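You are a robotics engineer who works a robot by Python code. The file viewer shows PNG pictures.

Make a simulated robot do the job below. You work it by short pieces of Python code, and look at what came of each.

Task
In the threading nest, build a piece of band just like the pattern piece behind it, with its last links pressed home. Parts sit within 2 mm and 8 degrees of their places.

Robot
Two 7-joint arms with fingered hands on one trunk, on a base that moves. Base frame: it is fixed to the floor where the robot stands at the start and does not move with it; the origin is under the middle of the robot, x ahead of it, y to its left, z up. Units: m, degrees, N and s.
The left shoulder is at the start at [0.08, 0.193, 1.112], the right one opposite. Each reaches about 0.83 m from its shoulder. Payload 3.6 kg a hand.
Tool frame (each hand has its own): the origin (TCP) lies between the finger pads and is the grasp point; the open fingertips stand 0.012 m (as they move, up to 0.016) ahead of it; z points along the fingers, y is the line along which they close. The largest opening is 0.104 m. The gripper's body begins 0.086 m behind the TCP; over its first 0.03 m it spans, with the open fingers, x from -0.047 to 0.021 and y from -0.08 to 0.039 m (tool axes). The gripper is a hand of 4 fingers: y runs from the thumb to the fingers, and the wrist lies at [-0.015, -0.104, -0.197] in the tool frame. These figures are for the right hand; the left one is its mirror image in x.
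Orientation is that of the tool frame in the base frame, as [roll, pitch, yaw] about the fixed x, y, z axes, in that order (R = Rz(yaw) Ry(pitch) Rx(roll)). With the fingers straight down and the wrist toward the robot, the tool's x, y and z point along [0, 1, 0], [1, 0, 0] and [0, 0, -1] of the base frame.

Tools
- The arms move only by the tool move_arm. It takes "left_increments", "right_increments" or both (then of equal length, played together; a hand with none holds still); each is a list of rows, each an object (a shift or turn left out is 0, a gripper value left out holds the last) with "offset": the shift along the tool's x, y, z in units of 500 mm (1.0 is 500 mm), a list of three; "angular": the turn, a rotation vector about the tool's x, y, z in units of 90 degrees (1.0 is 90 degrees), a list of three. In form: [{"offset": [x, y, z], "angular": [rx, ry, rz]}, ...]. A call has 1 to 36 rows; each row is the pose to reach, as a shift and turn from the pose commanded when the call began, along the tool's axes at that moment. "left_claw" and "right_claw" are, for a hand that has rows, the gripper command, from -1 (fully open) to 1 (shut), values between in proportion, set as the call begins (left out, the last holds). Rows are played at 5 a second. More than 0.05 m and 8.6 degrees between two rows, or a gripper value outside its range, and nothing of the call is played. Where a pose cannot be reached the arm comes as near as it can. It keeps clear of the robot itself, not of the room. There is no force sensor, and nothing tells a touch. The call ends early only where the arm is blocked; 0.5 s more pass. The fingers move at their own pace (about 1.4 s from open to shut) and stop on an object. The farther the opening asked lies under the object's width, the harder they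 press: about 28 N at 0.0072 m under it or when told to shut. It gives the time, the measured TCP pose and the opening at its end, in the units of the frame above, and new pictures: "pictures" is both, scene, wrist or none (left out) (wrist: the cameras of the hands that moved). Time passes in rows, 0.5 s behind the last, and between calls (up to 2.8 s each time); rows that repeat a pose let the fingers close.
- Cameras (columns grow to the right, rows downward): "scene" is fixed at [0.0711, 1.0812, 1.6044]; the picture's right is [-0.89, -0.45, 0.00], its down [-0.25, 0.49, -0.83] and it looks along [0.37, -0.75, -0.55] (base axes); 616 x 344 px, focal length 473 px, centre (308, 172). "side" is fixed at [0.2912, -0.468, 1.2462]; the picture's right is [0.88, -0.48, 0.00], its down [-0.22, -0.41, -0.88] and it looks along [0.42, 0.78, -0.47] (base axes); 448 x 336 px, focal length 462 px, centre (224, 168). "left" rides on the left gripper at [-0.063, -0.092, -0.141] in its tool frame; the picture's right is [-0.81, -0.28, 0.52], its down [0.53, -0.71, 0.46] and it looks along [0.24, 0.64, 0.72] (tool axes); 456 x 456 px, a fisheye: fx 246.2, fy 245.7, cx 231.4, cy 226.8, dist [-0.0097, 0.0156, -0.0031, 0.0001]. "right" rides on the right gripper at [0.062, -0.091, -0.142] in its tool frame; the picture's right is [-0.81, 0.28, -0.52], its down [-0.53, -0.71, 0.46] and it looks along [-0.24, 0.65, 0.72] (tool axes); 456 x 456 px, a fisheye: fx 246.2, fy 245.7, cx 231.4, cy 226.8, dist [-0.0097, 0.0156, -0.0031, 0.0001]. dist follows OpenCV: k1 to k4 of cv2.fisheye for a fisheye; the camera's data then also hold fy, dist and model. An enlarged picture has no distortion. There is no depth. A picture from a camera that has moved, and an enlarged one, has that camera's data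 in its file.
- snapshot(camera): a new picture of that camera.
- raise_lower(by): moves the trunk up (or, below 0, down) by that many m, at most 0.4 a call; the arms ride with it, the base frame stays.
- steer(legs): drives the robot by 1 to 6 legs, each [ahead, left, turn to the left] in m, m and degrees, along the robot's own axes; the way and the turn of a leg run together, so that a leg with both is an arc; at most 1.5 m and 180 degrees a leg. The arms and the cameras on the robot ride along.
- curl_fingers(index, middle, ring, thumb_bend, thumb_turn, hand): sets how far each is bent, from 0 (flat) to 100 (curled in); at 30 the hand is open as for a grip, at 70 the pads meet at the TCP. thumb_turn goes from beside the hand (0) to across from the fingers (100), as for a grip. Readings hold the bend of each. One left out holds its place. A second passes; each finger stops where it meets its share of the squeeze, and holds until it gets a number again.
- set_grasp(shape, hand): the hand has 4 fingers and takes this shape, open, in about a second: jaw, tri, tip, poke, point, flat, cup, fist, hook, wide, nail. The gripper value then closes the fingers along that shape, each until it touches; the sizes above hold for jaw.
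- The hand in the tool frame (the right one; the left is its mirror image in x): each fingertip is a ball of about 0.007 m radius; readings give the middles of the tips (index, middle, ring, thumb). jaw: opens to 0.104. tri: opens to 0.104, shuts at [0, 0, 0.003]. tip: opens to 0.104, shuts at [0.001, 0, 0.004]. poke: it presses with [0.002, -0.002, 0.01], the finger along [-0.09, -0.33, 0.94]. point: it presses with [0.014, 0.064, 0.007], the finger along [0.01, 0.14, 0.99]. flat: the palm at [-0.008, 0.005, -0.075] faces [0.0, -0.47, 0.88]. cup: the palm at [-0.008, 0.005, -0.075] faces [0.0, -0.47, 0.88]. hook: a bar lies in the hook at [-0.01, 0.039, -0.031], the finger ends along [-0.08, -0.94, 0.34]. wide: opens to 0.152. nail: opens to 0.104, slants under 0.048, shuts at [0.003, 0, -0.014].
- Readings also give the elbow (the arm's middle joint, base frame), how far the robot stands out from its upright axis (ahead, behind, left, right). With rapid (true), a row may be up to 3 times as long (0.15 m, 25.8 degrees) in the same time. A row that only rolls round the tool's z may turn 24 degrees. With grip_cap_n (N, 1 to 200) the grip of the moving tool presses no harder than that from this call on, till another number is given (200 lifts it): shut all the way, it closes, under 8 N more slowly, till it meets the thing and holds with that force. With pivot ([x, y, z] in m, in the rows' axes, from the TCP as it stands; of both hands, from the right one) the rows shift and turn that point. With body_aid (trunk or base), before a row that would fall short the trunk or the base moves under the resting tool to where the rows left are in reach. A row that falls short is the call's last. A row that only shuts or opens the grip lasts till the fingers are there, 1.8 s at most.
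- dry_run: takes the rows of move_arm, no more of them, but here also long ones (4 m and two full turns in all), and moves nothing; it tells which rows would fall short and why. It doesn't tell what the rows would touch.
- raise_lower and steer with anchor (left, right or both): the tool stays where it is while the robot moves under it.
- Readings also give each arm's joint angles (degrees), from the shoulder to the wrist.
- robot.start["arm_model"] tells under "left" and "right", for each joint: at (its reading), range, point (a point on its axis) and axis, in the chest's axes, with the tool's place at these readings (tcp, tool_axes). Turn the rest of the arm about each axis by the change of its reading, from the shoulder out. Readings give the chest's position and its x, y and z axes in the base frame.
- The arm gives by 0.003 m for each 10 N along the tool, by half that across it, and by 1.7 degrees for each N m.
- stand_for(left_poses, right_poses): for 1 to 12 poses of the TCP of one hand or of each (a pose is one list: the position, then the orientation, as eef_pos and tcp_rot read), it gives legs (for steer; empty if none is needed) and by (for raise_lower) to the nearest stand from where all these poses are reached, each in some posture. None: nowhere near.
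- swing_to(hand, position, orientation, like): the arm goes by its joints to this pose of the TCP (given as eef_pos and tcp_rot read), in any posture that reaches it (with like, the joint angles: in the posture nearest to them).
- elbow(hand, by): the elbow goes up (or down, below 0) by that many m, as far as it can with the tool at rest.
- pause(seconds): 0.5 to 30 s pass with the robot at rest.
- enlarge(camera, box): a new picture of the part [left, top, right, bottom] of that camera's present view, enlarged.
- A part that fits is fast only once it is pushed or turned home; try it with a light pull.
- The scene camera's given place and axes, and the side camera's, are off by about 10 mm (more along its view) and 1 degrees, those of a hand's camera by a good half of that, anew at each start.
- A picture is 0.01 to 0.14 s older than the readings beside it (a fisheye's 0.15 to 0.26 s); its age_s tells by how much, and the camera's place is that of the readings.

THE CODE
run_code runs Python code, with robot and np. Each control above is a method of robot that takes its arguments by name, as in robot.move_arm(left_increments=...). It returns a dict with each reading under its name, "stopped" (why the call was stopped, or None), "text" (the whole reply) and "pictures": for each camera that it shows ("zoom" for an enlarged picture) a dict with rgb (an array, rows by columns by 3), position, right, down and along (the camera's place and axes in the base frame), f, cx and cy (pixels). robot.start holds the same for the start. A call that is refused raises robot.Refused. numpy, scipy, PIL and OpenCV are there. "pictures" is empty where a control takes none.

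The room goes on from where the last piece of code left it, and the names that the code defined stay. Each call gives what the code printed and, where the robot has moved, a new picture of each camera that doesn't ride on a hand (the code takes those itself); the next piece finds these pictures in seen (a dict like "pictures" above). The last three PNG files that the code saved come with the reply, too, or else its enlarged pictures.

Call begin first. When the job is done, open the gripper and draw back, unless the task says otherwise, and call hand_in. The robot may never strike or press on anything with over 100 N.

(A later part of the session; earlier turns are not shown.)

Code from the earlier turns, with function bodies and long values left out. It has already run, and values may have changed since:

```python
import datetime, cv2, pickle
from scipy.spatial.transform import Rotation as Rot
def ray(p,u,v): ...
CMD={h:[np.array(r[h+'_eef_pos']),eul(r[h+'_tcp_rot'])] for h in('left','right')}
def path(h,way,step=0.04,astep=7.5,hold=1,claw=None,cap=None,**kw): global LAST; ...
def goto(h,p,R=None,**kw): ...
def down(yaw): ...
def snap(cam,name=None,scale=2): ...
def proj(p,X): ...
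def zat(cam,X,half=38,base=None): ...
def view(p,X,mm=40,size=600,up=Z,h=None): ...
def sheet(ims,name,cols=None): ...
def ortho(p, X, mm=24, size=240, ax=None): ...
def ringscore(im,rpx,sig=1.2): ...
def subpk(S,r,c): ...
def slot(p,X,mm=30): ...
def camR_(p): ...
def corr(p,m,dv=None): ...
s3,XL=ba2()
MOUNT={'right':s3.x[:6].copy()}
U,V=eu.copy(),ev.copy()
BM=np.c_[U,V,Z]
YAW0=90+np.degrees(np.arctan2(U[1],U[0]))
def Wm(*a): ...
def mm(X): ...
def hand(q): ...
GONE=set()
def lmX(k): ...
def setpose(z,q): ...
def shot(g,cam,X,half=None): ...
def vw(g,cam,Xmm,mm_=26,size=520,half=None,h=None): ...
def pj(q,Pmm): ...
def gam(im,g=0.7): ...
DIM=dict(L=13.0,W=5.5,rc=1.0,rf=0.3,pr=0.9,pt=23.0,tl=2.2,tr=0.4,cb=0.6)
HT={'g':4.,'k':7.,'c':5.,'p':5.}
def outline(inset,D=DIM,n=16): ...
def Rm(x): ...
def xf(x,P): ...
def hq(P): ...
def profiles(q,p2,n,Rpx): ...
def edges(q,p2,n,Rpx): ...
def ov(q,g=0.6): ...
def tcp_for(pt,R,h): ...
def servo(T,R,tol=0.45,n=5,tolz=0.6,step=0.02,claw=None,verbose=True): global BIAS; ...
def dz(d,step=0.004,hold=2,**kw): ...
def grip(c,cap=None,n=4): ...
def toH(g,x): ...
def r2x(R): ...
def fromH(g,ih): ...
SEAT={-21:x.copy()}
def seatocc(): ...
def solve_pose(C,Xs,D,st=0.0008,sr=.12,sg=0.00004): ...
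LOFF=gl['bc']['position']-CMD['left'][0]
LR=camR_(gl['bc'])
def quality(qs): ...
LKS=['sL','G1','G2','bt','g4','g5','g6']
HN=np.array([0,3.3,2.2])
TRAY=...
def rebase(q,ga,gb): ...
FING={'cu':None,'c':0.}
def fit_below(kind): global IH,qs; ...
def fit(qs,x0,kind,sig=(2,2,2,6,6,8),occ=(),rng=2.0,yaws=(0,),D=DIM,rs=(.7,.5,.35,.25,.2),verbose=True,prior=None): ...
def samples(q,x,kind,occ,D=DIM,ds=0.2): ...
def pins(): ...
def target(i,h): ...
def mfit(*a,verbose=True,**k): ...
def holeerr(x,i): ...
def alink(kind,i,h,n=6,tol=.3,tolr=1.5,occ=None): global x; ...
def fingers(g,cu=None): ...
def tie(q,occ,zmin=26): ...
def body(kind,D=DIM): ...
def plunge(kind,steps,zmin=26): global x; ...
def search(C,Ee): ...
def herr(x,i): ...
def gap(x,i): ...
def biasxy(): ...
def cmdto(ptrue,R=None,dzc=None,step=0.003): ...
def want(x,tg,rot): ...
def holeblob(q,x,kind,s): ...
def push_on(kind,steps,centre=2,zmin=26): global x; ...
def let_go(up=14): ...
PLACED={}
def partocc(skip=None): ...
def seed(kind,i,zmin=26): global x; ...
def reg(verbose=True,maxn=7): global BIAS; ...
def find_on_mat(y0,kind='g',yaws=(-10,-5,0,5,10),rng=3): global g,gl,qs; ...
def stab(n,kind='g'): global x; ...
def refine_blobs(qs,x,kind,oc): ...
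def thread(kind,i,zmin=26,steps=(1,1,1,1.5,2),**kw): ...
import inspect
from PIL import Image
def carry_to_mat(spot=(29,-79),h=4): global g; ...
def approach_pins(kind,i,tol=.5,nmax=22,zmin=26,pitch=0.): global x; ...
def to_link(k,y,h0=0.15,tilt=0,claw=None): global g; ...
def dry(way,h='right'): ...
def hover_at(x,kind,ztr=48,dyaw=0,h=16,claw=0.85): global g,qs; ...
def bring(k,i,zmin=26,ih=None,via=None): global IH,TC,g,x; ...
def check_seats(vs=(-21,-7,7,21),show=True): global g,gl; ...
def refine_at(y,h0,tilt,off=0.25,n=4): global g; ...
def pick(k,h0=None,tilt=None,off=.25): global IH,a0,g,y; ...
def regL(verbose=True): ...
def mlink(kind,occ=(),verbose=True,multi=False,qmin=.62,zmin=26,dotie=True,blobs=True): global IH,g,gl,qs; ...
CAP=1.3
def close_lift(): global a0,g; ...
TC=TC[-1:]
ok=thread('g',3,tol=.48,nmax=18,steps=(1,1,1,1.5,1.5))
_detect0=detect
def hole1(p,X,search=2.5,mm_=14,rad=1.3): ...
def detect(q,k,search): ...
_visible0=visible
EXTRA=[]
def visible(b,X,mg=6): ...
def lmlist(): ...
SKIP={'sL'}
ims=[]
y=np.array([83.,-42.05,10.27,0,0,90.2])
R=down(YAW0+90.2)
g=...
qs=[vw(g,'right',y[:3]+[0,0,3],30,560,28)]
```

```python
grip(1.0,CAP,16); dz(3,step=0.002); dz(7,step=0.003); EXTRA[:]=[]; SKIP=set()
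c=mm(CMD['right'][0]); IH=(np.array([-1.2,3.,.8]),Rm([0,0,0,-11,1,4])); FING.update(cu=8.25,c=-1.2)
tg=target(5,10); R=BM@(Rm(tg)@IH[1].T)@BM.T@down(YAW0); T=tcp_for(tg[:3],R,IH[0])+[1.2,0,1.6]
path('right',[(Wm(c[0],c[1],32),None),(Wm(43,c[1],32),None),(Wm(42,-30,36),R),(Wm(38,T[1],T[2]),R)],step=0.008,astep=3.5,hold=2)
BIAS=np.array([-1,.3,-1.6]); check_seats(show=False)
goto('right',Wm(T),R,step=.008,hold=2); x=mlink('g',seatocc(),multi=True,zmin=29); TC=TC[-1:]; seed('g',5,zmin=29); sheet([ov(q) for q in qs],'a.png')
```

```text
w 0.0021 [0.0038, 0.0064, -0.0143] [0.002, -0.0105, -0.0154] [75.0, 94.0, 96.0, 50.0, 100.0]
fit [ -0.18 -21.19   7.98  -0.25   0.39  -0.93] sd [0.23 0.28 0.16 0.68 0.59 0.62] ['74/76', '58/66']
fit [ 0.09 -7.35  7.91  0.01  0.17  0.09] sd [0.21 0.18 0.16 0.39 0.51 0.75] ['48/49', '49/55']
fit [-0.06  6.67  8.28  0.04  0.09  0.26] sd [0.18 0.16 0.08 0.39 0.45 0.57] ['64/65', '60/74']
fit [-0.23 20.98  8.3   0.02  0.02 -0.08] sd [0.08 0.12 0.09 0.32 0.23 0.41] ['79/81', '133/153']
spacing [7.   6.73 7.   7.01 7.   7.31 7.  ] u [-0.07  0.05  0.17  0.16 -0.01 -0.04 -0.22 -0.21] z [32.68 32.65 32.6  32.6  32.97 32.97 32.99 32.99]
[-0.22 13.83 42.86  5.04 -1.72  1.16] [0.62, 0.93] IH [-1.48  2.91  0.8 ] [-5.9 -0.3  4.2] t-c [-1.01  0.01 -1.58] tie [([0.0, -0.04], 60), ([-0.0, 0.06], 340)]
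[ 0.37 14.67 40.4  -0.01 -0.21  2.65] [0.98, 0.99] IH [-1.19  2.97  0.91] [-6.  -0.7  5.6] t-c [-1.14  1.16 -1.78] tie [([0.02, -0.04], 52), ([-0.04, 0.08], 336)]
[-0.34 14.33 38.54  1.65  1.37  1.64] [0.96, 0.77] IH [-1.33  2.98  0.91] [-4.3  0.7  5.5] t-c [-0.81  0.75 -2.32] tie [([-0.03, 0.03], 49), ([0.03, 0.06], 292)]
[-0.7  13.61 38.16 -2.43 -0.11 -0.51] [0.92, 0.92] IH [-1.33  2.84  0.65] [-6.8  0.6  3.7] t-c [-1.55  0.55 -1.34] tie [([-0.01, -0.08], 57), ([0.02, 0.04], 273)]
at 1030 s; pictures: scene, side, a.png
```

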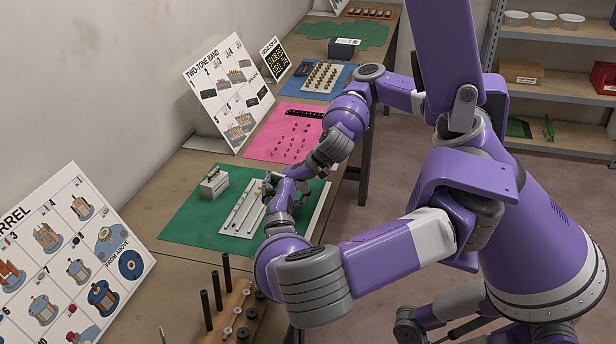

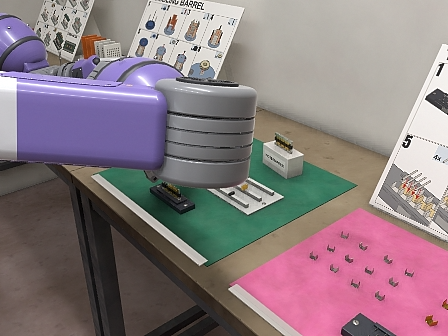

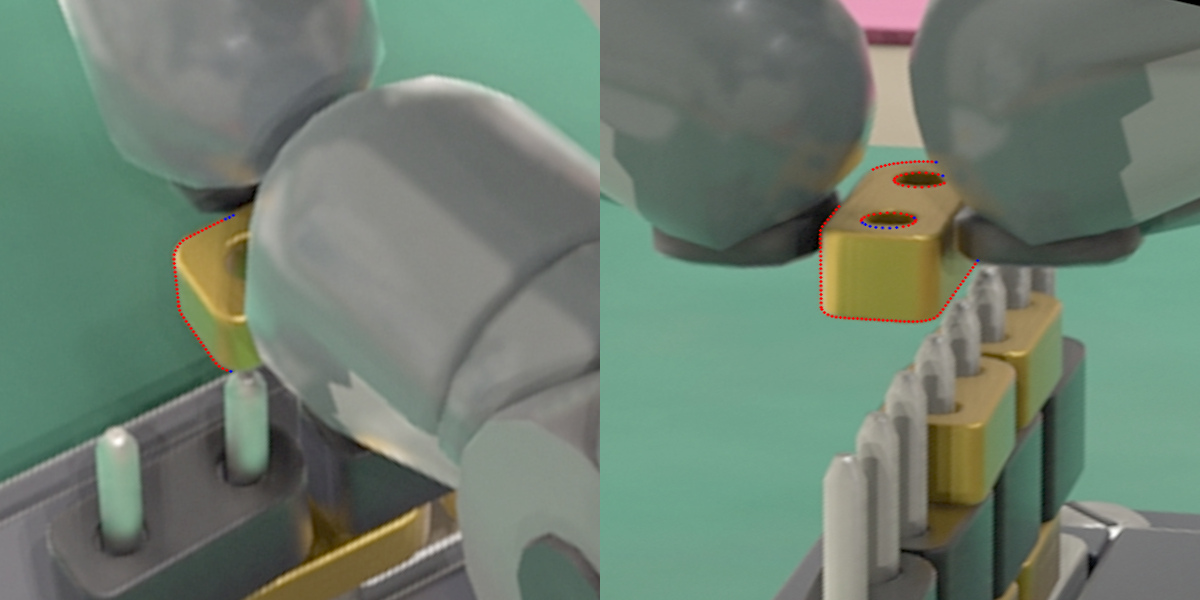

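```python
ok=thread('g',5,tol=.48,nmax=20,steps=(1,1,1,1.5,1.5),zmin=29); print(ok)
```

```text
Traceback (most recent call last):
  File "code179", line 1, in <module>
    ok=thread('g',5,tol=.48,nmax=20,steps=(1,1,1,1.5,1.5),zmin=29); print(ok)
  File "code119", line 8, in thread
    ok=approach_pins(kind,i,zmin=zmin,**kw)
  File "code134", line 15, in approach_pins
    x=mlink(kind,occ,zmin=zmin,verbose=False); print(x.round(2),'q %.2f'%quality(qs),'IH',IH[0].round(1),r2x(IH[1]).round(0),'t-c',TC[-1].round(2),'err %.2f gap %.2f'%(herr(x,i),gap(x,i)),np.round(np.array(LAST['right_fingertips'])[[0,3]].ravel()*1000,1))
  File "code165", line 19, in mlink
    if quality(qs)<qmin: sheet([ov(q) for q in qs],'a.png'); raise RuntimeError('poor fit')
                                                             ^^^^^^^^^^^^^^^^^^^^^^^^^^^^^^
RuntimeError: poor fit
at 1031 s; pictures: scene, side, a.png
```

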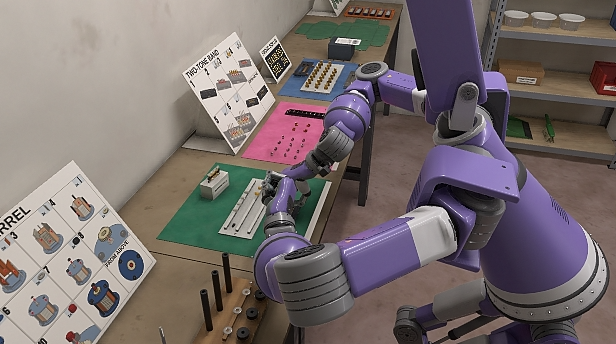

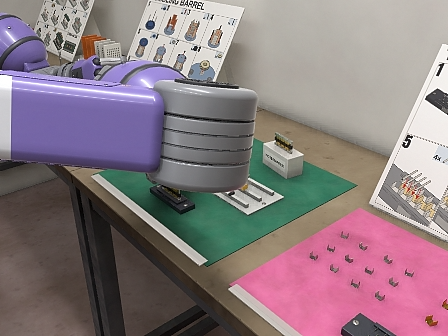

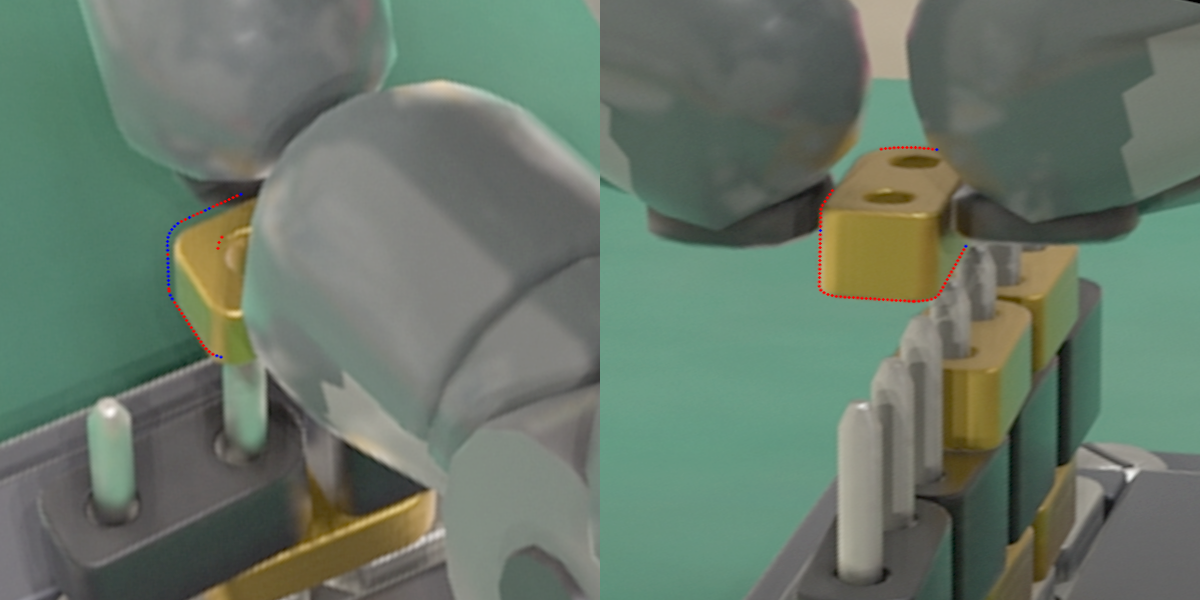

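```python
_rb0=refine_blobs; BLOBS=False
def refine_blobs(qs,x,kind,oc): return _rb0(qs,x,kind,oc) if BLOBS else x
IH=(np.array([-1.3,2.9,.8]),Rm([0,0,0,-6,0,5]))
for j in range(2): x=mlink('g',seatocc(),multi=j==0,zmin=29)
sheet([ov(q) for q in qs],'a.png')
```

```text
[ 0.2  13.6  36.48 -0.42 -0.35  0.86] [0.46, 0.89] IH [-1.24  3.19  1.43] [-7.1  0.2  3.5] t-c [-0.93  0.13 -1.71] tie [([0.01, -0.04], 50), ([0.0, 0.14], 193)]
Traceback (most recent call last):
  File "code180", line 4, in <module>
    for j in range(2): x=mlink('g',seatocc(),multi=j==0,zmin=29)
                         ~~~~~^^^^^^^^^^^^^^^^^^^^^^^^^^^^^^^^^^
  File "code165", line 19, in mlink
    if quality(qs)<qmin: sheet([ov(q) for q in qs],'a.png'); raise RuntimeError('poor fit')
                                                             ^^^^^^^^^^^^^^^^^^^^^^^^^^^^^^
RuntimeError: poor fit
at 1031 s; pictures: a.png
```

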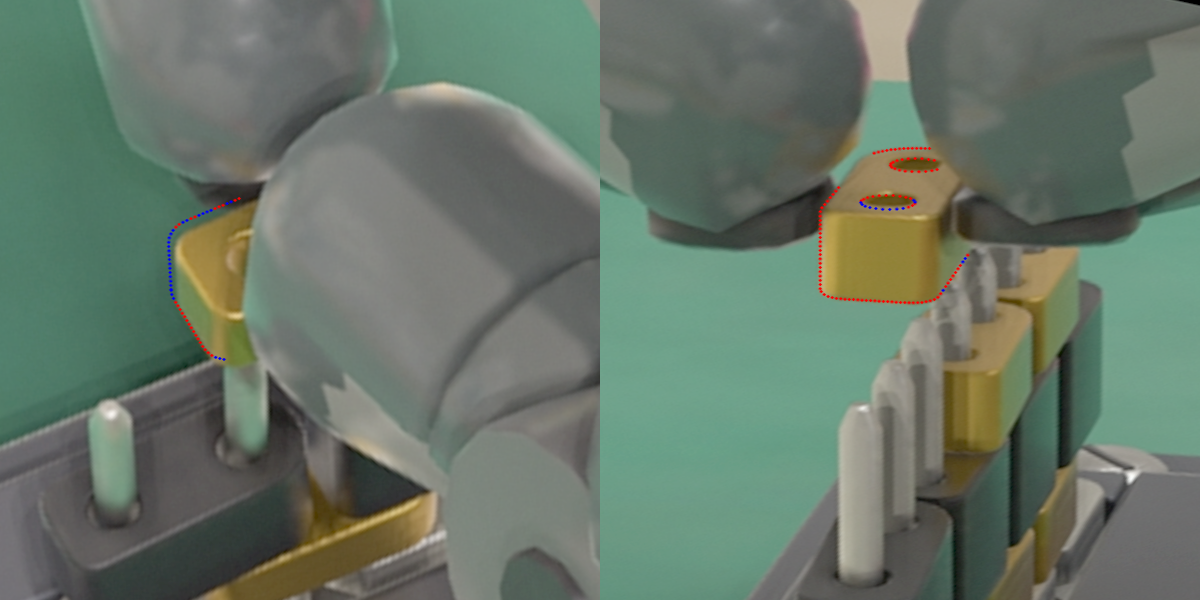

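```python
def ovpins(q):
    im=gam(q['rgb']).copy()
    for v,xs in SEAT.items():
        for b_ in body('p')[1:]:
            P=xf(xs,b_); P=P.copy(); P[:,2]=np.maximum(P[:,2],28.); h=cv2.convexHull((pj(q,P)*16).astype(np.int32)); cv2.polylines(im,[h],True,(255,0,0),1,cv2.LINE_AA,4)
    return im
sheet([ovpins(q) for q in qs],'a.png'); g=reg(); gl=regL(); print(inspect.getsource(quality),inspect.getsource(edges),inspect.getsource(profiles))
```

```text
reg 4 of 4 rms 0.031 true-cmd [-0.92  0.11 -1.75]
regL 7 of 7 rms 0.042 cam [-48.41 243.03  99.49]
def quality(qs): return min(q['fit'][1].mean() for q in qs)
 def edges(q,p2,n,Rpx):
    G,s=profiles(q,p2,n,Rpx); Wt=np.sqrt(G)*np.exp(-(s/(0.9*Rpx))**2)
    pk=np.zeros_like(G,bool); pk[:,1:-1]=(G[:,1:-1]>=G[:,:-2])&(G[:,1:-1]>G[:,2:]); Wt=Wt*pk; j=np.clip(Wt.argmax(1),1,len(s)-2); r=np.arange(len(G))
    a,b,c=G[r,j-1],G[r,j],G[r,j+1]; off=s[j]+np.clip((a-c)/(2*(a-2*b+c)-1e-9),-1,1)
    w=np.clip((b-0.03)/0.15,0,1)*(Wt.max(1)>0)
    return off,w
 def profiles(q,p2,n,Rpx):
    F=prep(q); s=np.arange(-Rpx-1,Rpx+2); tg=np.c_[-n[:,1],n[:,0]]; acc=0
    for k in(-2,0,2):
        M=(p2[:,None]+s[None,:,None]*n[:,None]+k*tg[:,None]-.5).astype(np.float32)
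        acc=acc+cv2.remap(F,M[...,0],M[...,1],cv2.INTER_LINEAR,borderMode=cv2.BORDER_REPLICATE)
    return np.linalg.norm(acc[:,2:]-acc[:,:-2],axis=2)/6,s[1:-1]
at 1031 s; pictures: a.png
```

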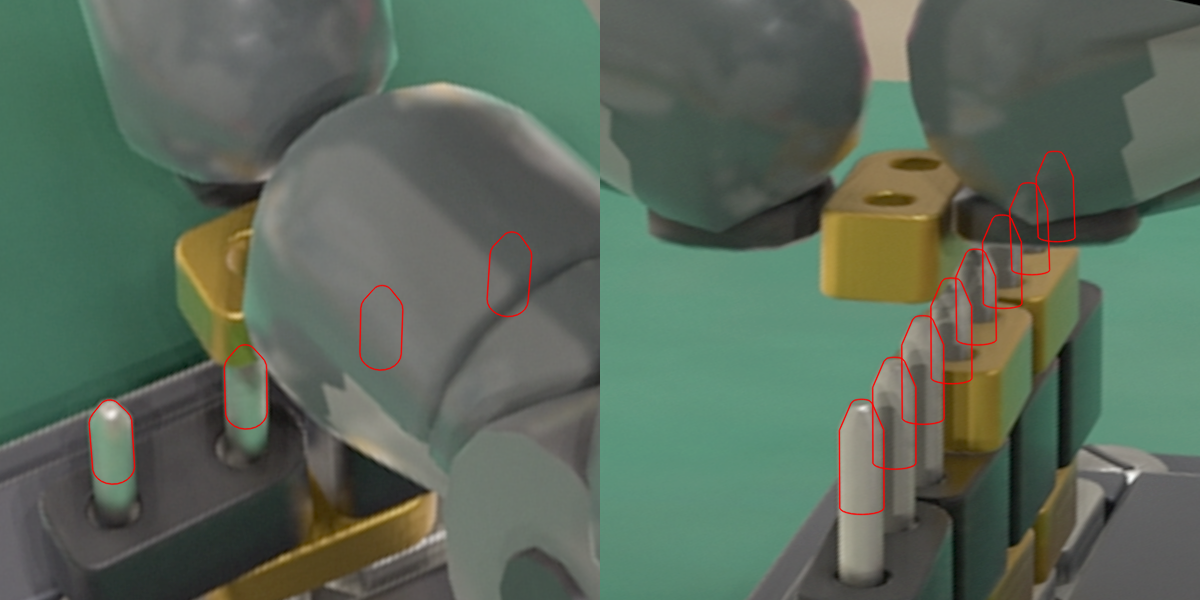

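```python
oc=fingers(g)+seatocc(); res=[]
for dv in(-.6,-.3,0):
  for du in(-.3,0):
    for pi in(-3,0,3):
        xx=fit(qs,x+[du,dv,0,pi,0,0],'g',sig=(1,1,1,5,5,5),occ=oc,rng=0,rs=(.35,.25,.2),verbose=False); res.append(([round(q['fit'][1].mean(),2) for q in qs],xx.round(2),[ov(q)[100:420,100:420] for q in qs]))
res.sort(key=lambda r:-min(r[0]))
for r in res[:8]: print(r[:2])
sheet([cv2.resize(i,None,fx=1.6,fy=1.6) for i in res[0][2]],'a.png')
```

```text
([np.float64(0.51), np.float64(0.49)], array([-1.29, 13.95, 38.25,  1.85,  0.74, -1.04]))
([np.float64(0.53), np.float64(0.48)], array([-1.13, 12.95, 38.01,  1.81,  0.43, -1.03]))
([np.float64(0.49), np.float64(0.45)], array([-0.84, 12.87, 38.02, -7.51, -0.31, -4.03]))
([np.float64(0.49), np.float64(0.44)], array([-0.84, 13.87, 38.09, -5.16, -1.1 , -1.4 ]))
([np.float64(0.51), np.float64(0.43)], array([-1.12, 12.92, 38.2 , -0.73,  0.27, -0.82]))
([np.float64(0.48), np.float64(0.42)], array([-1.03, 13.83, 38.06, -4.19, -2.43, -3.99]))
([np.float64(0.41), np.float64(0.44)], array([-0.86, 13.06, 38.04, -6.98, -1.91, -3.95]))
([np.float64(0.5), np.float64(0.4)], array([-0.72, 12.73, 37.95, -7.03, -2.32, -3.08]))
at 1031 s; pictures: a.png
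```

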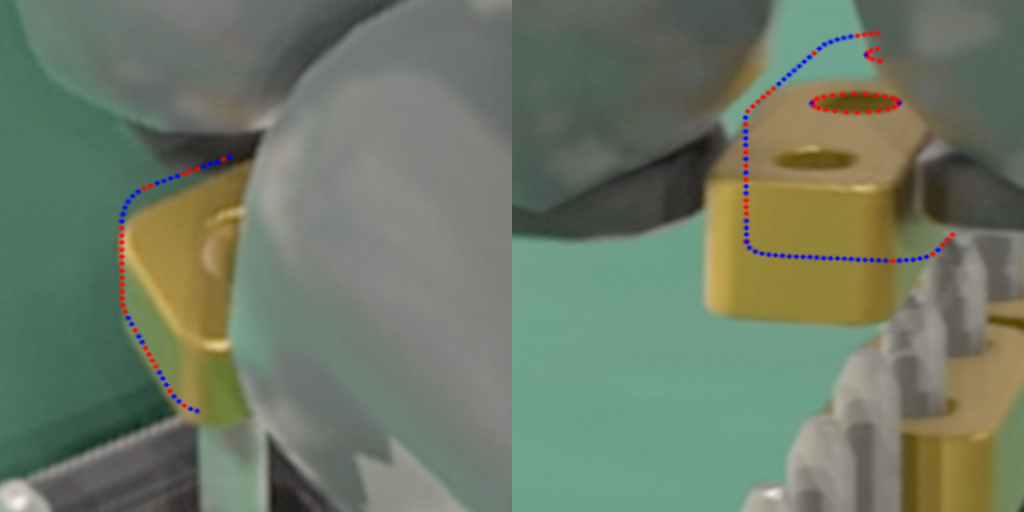

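```python
res=[]; xs_=np.array([0.2,13.6,36.45,-.4,-.3,.9])
for dv in(-.7,-.35,0):
  for du in(-.3,0):
    for pi in(-2,0,2):
        xx=fit(qs,xs_+[du,dv,0,pi,0,0],'g',sig=(1,1,1,5,5,5),occ=oc,rng=0,rs=(.35,.25,.2),verbose=False); res.append(([round(float(q['fit'][1].mean()),2) for q in qs],xx.round(2),[ov(q)[100:420,100:420] for q in qs]))
res.sort(key=lambda r:-min(r[0]))
for r in res[:10]: print(r[:2])
sheet([cv2.resize(i,None,fx=1.6,fy=1.6) for i in res[0][2]],'a.png')
```

```text
([0.94, 0.75], array([-0.13, 13.53, 36.48, -0.54,  0.94,  4.66]))
([0.92, 0.7], array([-0.11, 13.53, 36.47, -0.56,  0.67,  4.59]))
([0.6, 0.89], array([ 0.28, 13.27, 36.39, -0.45, -0.41,  0.93]))
([0.6, 0.89], array([ 0.28, 13.27, 36.39, -0.44, -0.45,  0.95]))
([0.57, 0.89], array([ 0.28, 13.27, 36.39, -0.46, -0.36,  0.94]))
([0.56, 0.82], array([ 0.22, 13.29, 36.41, -0.46,  0.48,  1.09]))
([0.54, 0.82], array([ 0.2 , 13.3 , 36.41, -0.48,  0.57,  1.01]))
([0.5, 0.88], array([ 0.35, 12.91, 36.29, -0.57, -0.38,  0.79]))
([0.47, 0.88], array([ 0.2 , 13.59, 36.48, -0.43, -0.31,  0.85]))
([0.47, 0.89], array([ 0.2 , 13.59, 36.48, -0.42, -0.32,  0.85]))
at 1031 s; pictures: a.png
```

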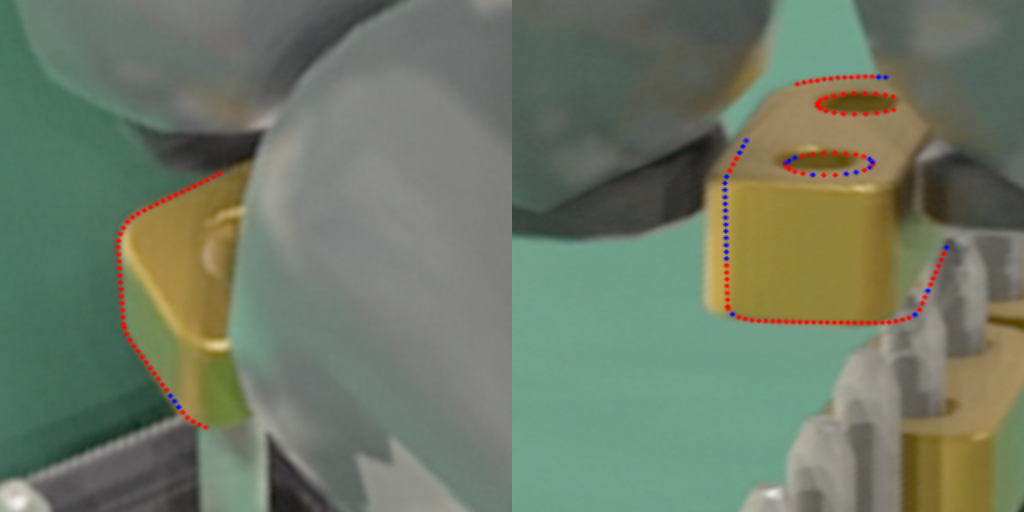

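```python
def wire(q,xx,kind,col=(255,0,0),im=None):
    im=gam(q['rgb']).copy() if im is None else im; o=outline(0,DIM); H=HT[kind]; a=np.linspace(0,2*np.pi,24)
    Ls=[np.c_[o,np.zeros(len(o))],np.c_[o,np.full(len(o),H)]]+[np.c_[1.27*np.cos(a),s+1.27*np.sin(a),np.full(24,H if kind!='c' else 0)] for s in(-3.5,3.5)]
    for L in Ls: cv2.polylines(im,[(pj(q,xf(xx,L))*16).astype(np.int32)],True,col,1,cv2.LINE_AA,4)
    return im
g=reg(); gl=regL(); c=np.array([0,16,36.5]); q2=[vw(g,'right',c,18,700,18),vw(gl,'left',c,18,700,12)]
sheet([wire(q,res[2][1],'g',(0,0,255),wire(q,res[0][1],'g')) for q in q2],'a.png'); sheet([ovpins(q) for q in q2],'b.png')
```

```text
reg 4 of 4 rms 0.023 true-cmd [-0.95  0.11 -1.69]
regL 7 of 7 rms 0.041 cam [-48.45 243.04  99.51]
at 1031 s; pictures: a.png, b.png
```

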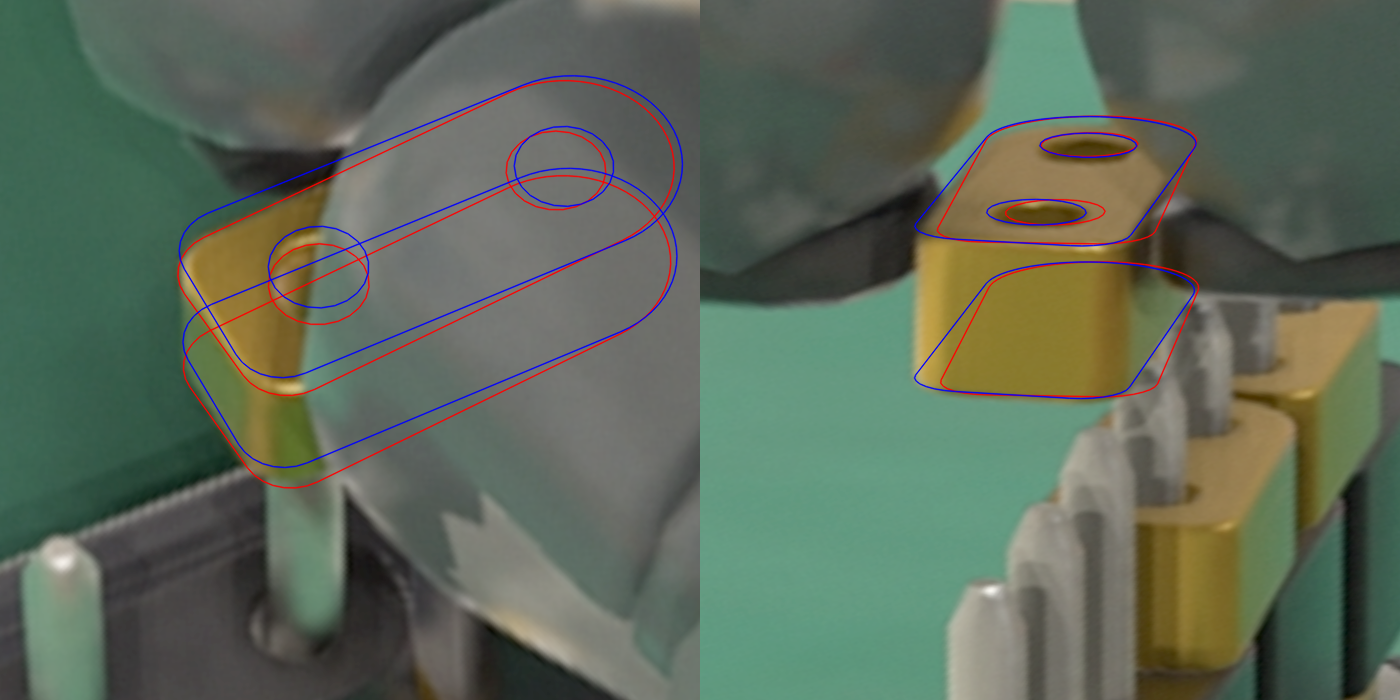

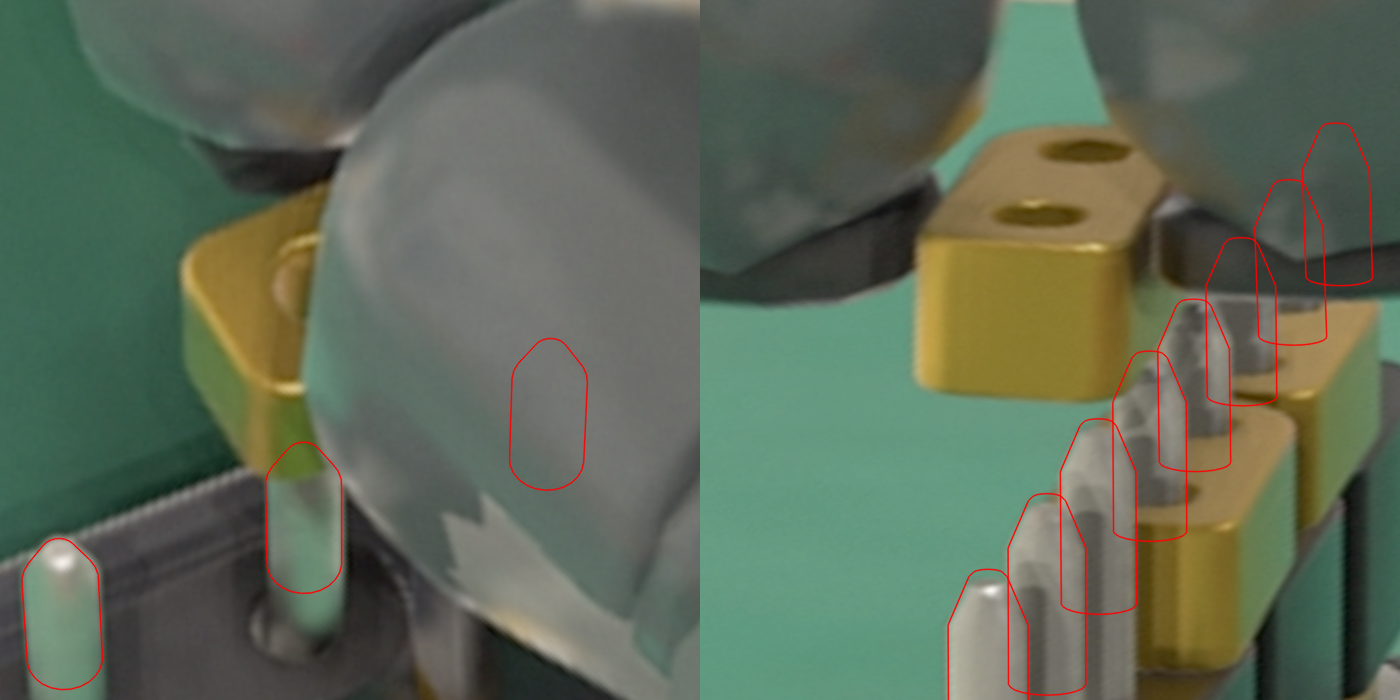

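```python
def tri(pr,pl,Q):
    A=np.zeros((3,3));b_=np.zeros(3);rs=[]
    for q,p in zip(Q,(pr,pl)):
        C,d=ray(q,*p); d=d/np.linalg.norm(d); M=np.eye(3)-np.outer(d,d); A+=M; b_+=M@C; rs.append((C,d))
    X=np.linalg.solve(A,b_); n=np.cross(rs[0][1],rs[1][1]); n/=np.linalg.norm(n)
    return mm(X).round(2),round(float((rs[0][0]-rs[1][0])@n*1000),2),(n@BM).round(2)
print(tri((62,553),(988,586),q2)); print(tri((322,278),(1039,214),q2) if False else tri((322,278),(339,214),q2)); print(tri((62,553),(288,586),q2))
print(pins()[-3:], mm(q2[0]['position']), mm(q2[1]['position']))
print([k for k in lmlist() if visible(g['bc'],lmX(k),8)])
im=cv2.resize(g['b']['rgb'],None,fx=2,fy=2,interpolation=cv2.INTER_CUBIC)
for k in ['sL','sR','tL','tR','G1','G2','bt','bl']:
    p=proj(g['bc'],lmX(k))[0]; cv2.circle(im,(int(p[0]*2),int(p[1]*2)),8,(255,0,0),1)
Image.fromarray(gam(im)).save('a.png')
```

```text
(array([-12.2 ,  27.03,  38.48]), -14.33, array([-0.84,  0.04, -0.54]))
(array([ 0.02, 16.82, 40.25]), 0.21, array([-0.84, -0.04, -0.54]))
(array([-0.15, 24.32, 32.64]), -0.11, array([-0.85, -0.03, -0.53]))
[[-0.0401 10.1559 32.9734]
 [-0.2209 17.4709 32.9856]
 [-0.2116 24.4708 32.9884]] [-92.8768  60.8706 180.4449] [-48.4462 243.0361  99.5054]
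['sL', 'tL', 'bl']
at 1031 s; pictures: a.png
```

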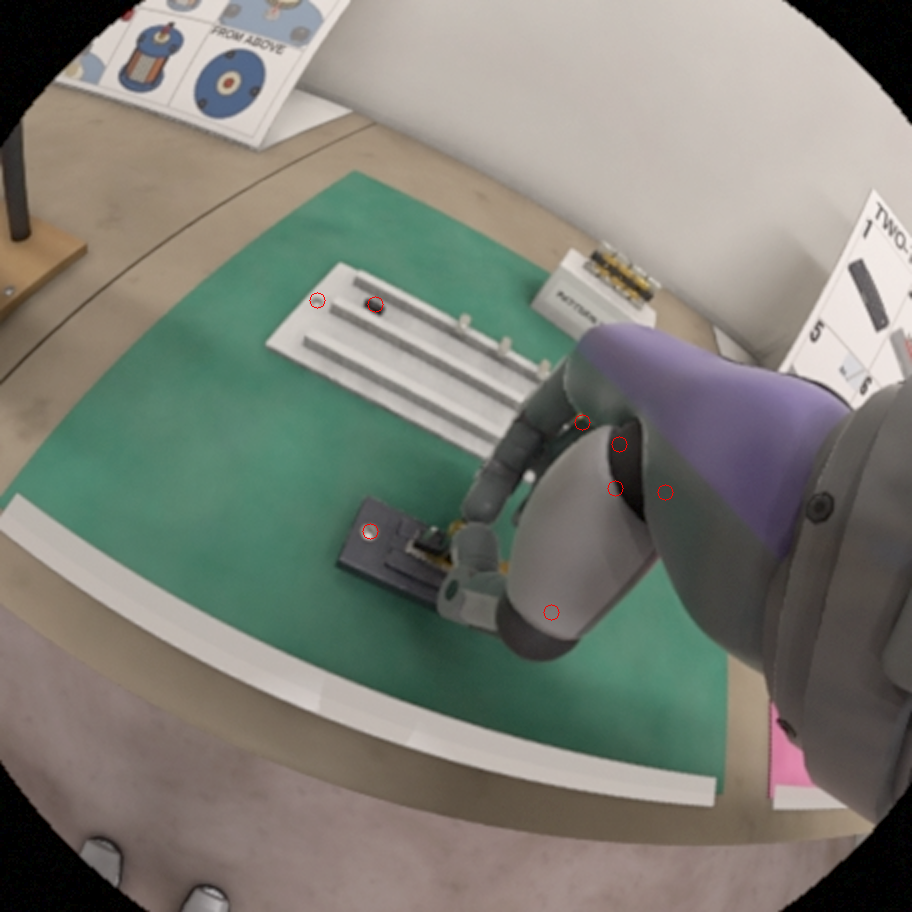

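```python
EPI=0.
def epidir(qs,X):
    d=[mm(q['position'])-X for q in qs]; n=np.cross(d[0],d[1]); n/=np.linalg.norm(n); n*=np.sign(n[2]); return pj(qs[0],np.array([X+n]))[0]-pj(qs[0],np.array([X]))[0]
def mlink(kind,occ=(),verbose=True,multi=False,qmin=.62,zmin=26,dotie=True,blobs=True):
    global IH,g,gl,qs,EPI,xlast
    g=reg(False); gl=regL(False); x0=fromH(g,IH); c=x0[:3]+[0,1,-1]; qs=[vw(g,'right',c,28,600,26),vw(gl,'left',c,28,600,15)]; fg=fingers(g)
    top=[hq(xf(p,body(k[0])[0])) for k,p in PLACED.items() if p[2]>17]; oc=fg+list(occ)+top
    ts=[tie(q,fg+top+[hq(xf(x0,body(kind)[0]*1.08))],zmin) if dotie else (np.zeros(2),0) for q in qs]
    e=epidir(qs,x0[:3]); c0=np.array([qs[0]['cx'],qs[0]['cy']])
    def run(s,xs,rs=(.45,.35,.25,.2)):
        qs[0]['cx'],qs[0]['cy']=c0+s*e; xx=fit(qs,xs,kind,sig=(1,1,1,4,4,4),occ=oc,rng=0,rs=rs,verbose=False,prior=x0); return (sum(q['fit'][1].mean() for q in qs)-.15*abs(s),s,xx)
    best=run(EPI,x0)
    if multi or quality(qs)<.7:
        xx=mfit(qs,x0,kind,oc,[0,0,2],tu=(-5,0,5),ty=(-9,0,9),rng=1.3,sig=(2,2,2,6,8,8),verbose=False); r=run(EPI,xx,(.25,.2))
        if r[0]>best[0]: best=r
    if multi or best[0]<1.8: best=max([best]+[run(s,xs) for s in(-.45,-.3,-.15,0,.15,.3) for xs in([x0,best[2]] if multi else [x0])],key=lambda r:r[0])
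    EPI=best[1]; x=run(EPI,best[2],(.2,))[2]; xlast=x
    if quality(qs)<qmin: sheet([ov(q) for q in qs],'a.png'); raise RuntimeError('poor fit')
    IH=toH(g,x); FING['c']=IH[0][0]; tcv=mm(g['p'])-mm(CMD['right'][0]); TC.append(tcv)
    if verbose: print(x.round(2),[round(float(q['fit'][1].mean()),2) for q in qs],'IH',IH[0].round(2),r2x(IH[1]).round(1),'t-c',tcv.round(2),'epi',EPI,'tie',[(t[0].round(2).tolist(),t[1]) for t in ts])
    return x
IH=(np.array([-1.2,2.9,1.2]),Rm([0,0,0,-7,0,3.5]))
for j in range(2): x=mlink('g',seatocc(),multi=j==0,zmin=29)
print(holeerr(x,5).round(2)); sheet([ov(q) for q in qs],'a.png')
```

```text
[ 0.25 13.49 36.42 -0.38 -0.42  1.13] [1.0, 0.9] IH [-1.2   3.08  1.4 ] [-7.1  0.2  3.8] t-c [-0.92  0.12 -1.74] epi -0.45 tie [([0.01, -0.04], 52), ([0.01, 0.11], 202)]
[ 0.24 13.49 36.43 -0.41 -0.44  1.07] [1.0, 0.9] IH [-1.19  3.08  1.37] [-7.1  0.1  3.7] t-c [-0.94  0.12 -1.69] epi -0.45 tie [([0.02, -0.05], 53), ([0.04, 0.11], 207)]
[[ 0.35 -0.17  3.48]
 [ 0.4  -0.48  3.42]]
at 1031 s; pictures: a.png
```

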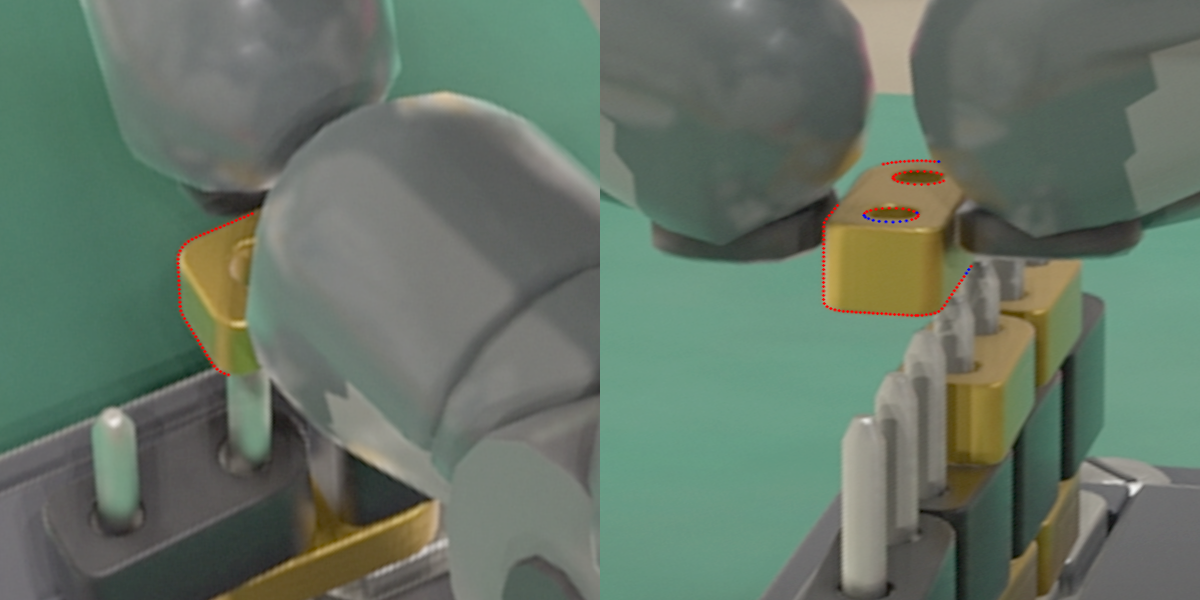

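```python
robot.pause(seconds=0.6); x=mlink('g',seatocc(),multi=True,zmin=29); print(holeerr(x,5).round(2)); sheet([ov(q) for q in qs],'a.png')
```

```text
(regL fallback)
Traceback (most recent call last):
  File "code187", line 1, in <module>
    robot.pause(seconds=0.6); x=mlink('g',seatocc(),multi=True,zmin=29); print(holeerr(x,5).round(2)); sheet([ov(q) for q in qs],'a.png')
                                ~~~~~^^^^^^^^^^^^^^^^^^^^^^^^^^^^^^^^^^
  File "code186", line 18, in mlink
    if quality(qs)<qmin: sheet([ov(q) for q in qs],'a.png'); raise RuntimeError('poor fit')
                                                             ^^^^^^^^^^^^^^^^^^^^^^^^^^^^^^
RuntimeError: poor fit
at 1032 s; pictures: scene, side, a.png
```

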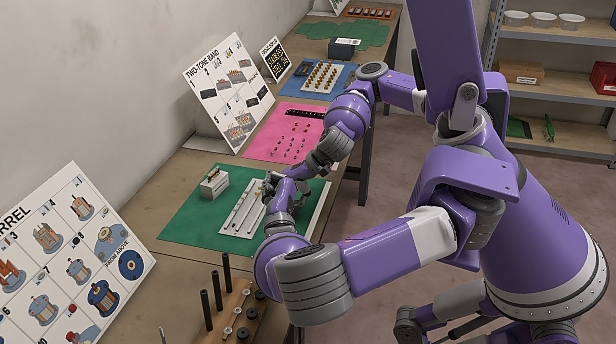

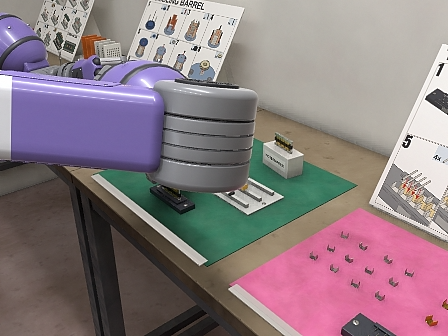

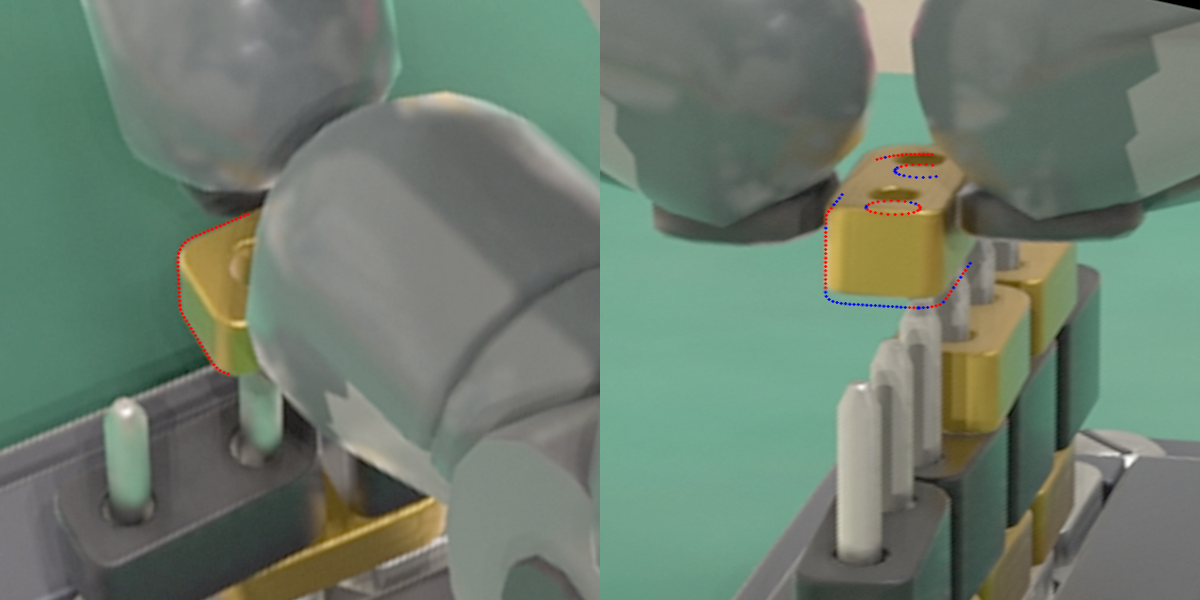

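```python
b=snap('left'); bc=dict(b); bc.update(position=CMD['left'][0]+LOFF); Mr=camR_(corr(b,MOUNT['left'])); print('rot diff',np.degrees(Rot.from_matrix(BM.T@Mr@LR.T@BM).as_rotvec()).round(2),'pos',mm(corr(b,MOUNT['left'])['position']).round(2),mm(bc['position']).round(2))
Mr=Rot.from_matrix([Mr,LR]).mean().as_matrix(); bc.update(right=Mr[:,0],down=Mr[:,1],along=Mr[:,2])
ks=[k for k in LKS if k not in GONE]; Zs={k:zat('left',lmX(k),18,bc) for k in ks}
for search in(3,5):
    obs=[]
    for k in ks: obs+=detect(setpose(Zs[k],bc),k,search)
    xx,e,use=solve_pose(bc['position'],np.array([o[0] for o in obs]),np.array([o[1] for o in obs]),.001,.15,.00005); print(search,e.round(2),use,(xx[:3]@BM*1000).round(2),np.degrees(xx[3:]@BM).round(2))
sheet([gam(view(setpose(Zs[k],bc),lmX(k),24,300)['rgb']) for k in ks],'a.png')
Image.fromarray(gam(cv2.resize(b['rgb'],None,fx=2.2,fy=2.2,interpolation=cv2.INTER_CUBIC))).save('b.png')
```

```text
rot diff [-0.19  0.16 -0.04] pos [-48.33 243.45  98.86] [-48.48 243.    99.51]
3 [0.03 0.46 0.51 0.53 0.53 2.47 3.12] [ True  True  True  True False False False] [ 0.36 -0.2  -2.25] [-0.01 -0.49 -0.28]
5 [0.05 0.05 0.12 7.29 6.41 0.15 0.51] [ True  True  True False False  True False] [ 5.04 14.78  7.89] [ 0.61  1.16 -1.76]
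at 1032 s; pictures: a.png, b.png
```

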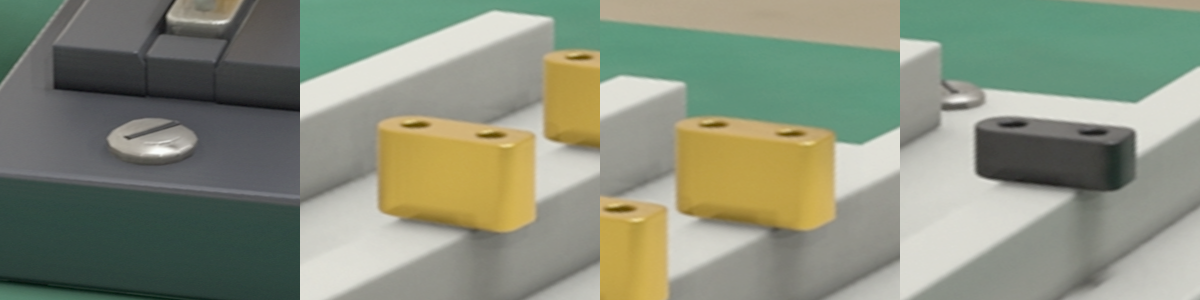

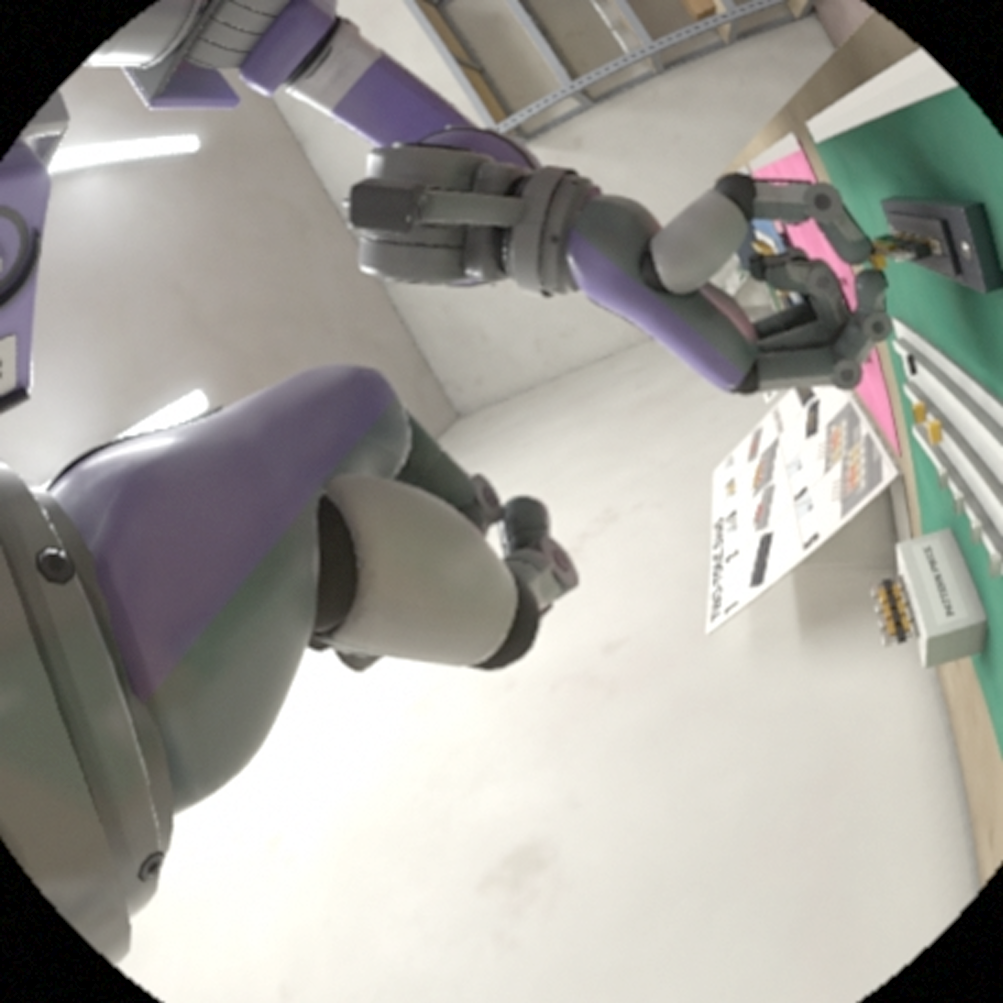

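```python
def _regL0(verbose=True):
    global LOFF,LR
    b=snap('left'); bc=dict(b); bc.update(position=CMD['left'][0]+LOFF); Mr=camR_(corr(b,MOUNT['left'])); Mr=Rot.from_matrix([Mr,LR]).mean().as_matrix(); bc.update(right=Mr[:,0],down=Mr[:,1],along=Mr[:,2])
    ks=[k for k in LKS if k not in GONE and proj(bc,lmX(k))[0][0]<452]; Zs={k:zat('left',lmX(k),18,bc) for k in ks}; best=None
    for th in(0,-.2,.2,-.4,.4,-.6,.6):
        q=corr(bc,np.zeros(6),np.r_[0,0,0,np.radians(th)*U])
        for s_ in(2.5,1.5):
            obs=[]
            for k in ks:
                try: obs+=[(X,camR_(bc)@camR_(q).T@d) for X,d in detect(setpose(Zs[k],q),k,s_)]
                except Exception as e: pass
            xx,e,use=solve_pose(bc['position'],np.array([o[0] for o in obs]),np.array([o[1] for o in obs]),.001,.2,.00005); q=corr(bc,np.zeros(6),xx)
        n=int((e<.2).sum())
        if np.linalg.norm(xx[:3])<0.003 and np.degrees(np.linalg.norm(xx[3:]))<0.9 and (best is None or n>best[0]): best=(n,q,e,len(obs))
        if best and best[0]>=7: break
    if best is None or best[0]<5: raise RuntimeError('left registration doubtful')
    n,q,e,m=best; LOFF=q['position']-CMD['left'][0]; LR=camR_(q)
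    if verbose: print('regL',n,'of',m,e.round(2),'cam',mm(q['position']).round(2))
    return {'b':b,'bc':q}
gl=regL(); EPI=0.; IH=(np.array([-1.25,2.9,.9]),Rm([0,0,0,-7,0,3.7]))
x=mlink('g',seatocc(),multi=True,zmin=29); print(holeerr(x,5).round(2)); sheet([ov(q) for q in qs],'a.png')
```

```text
regL 7 of 7 [0.02 0.03 0.03 0.1  0.09 0.05 0.04] cam [-48.58 243.18  98.45]
[-0.2  14.13 35.89 -0.38 -0.43  0.91] [0.98, 0.93] IH [-1.41  2.95  0.88] [-7.1  0.2  3.6] t-c [-1.16  0.83 -1.73] epi 0.0 tie [([0.04, -0.05], 44), ([0.05, 0.16], 187)]
[[-0.1   0.48  2.94]
 [-0.03  0.16  2.88]]
at 1032 s; pictures: a.png
```

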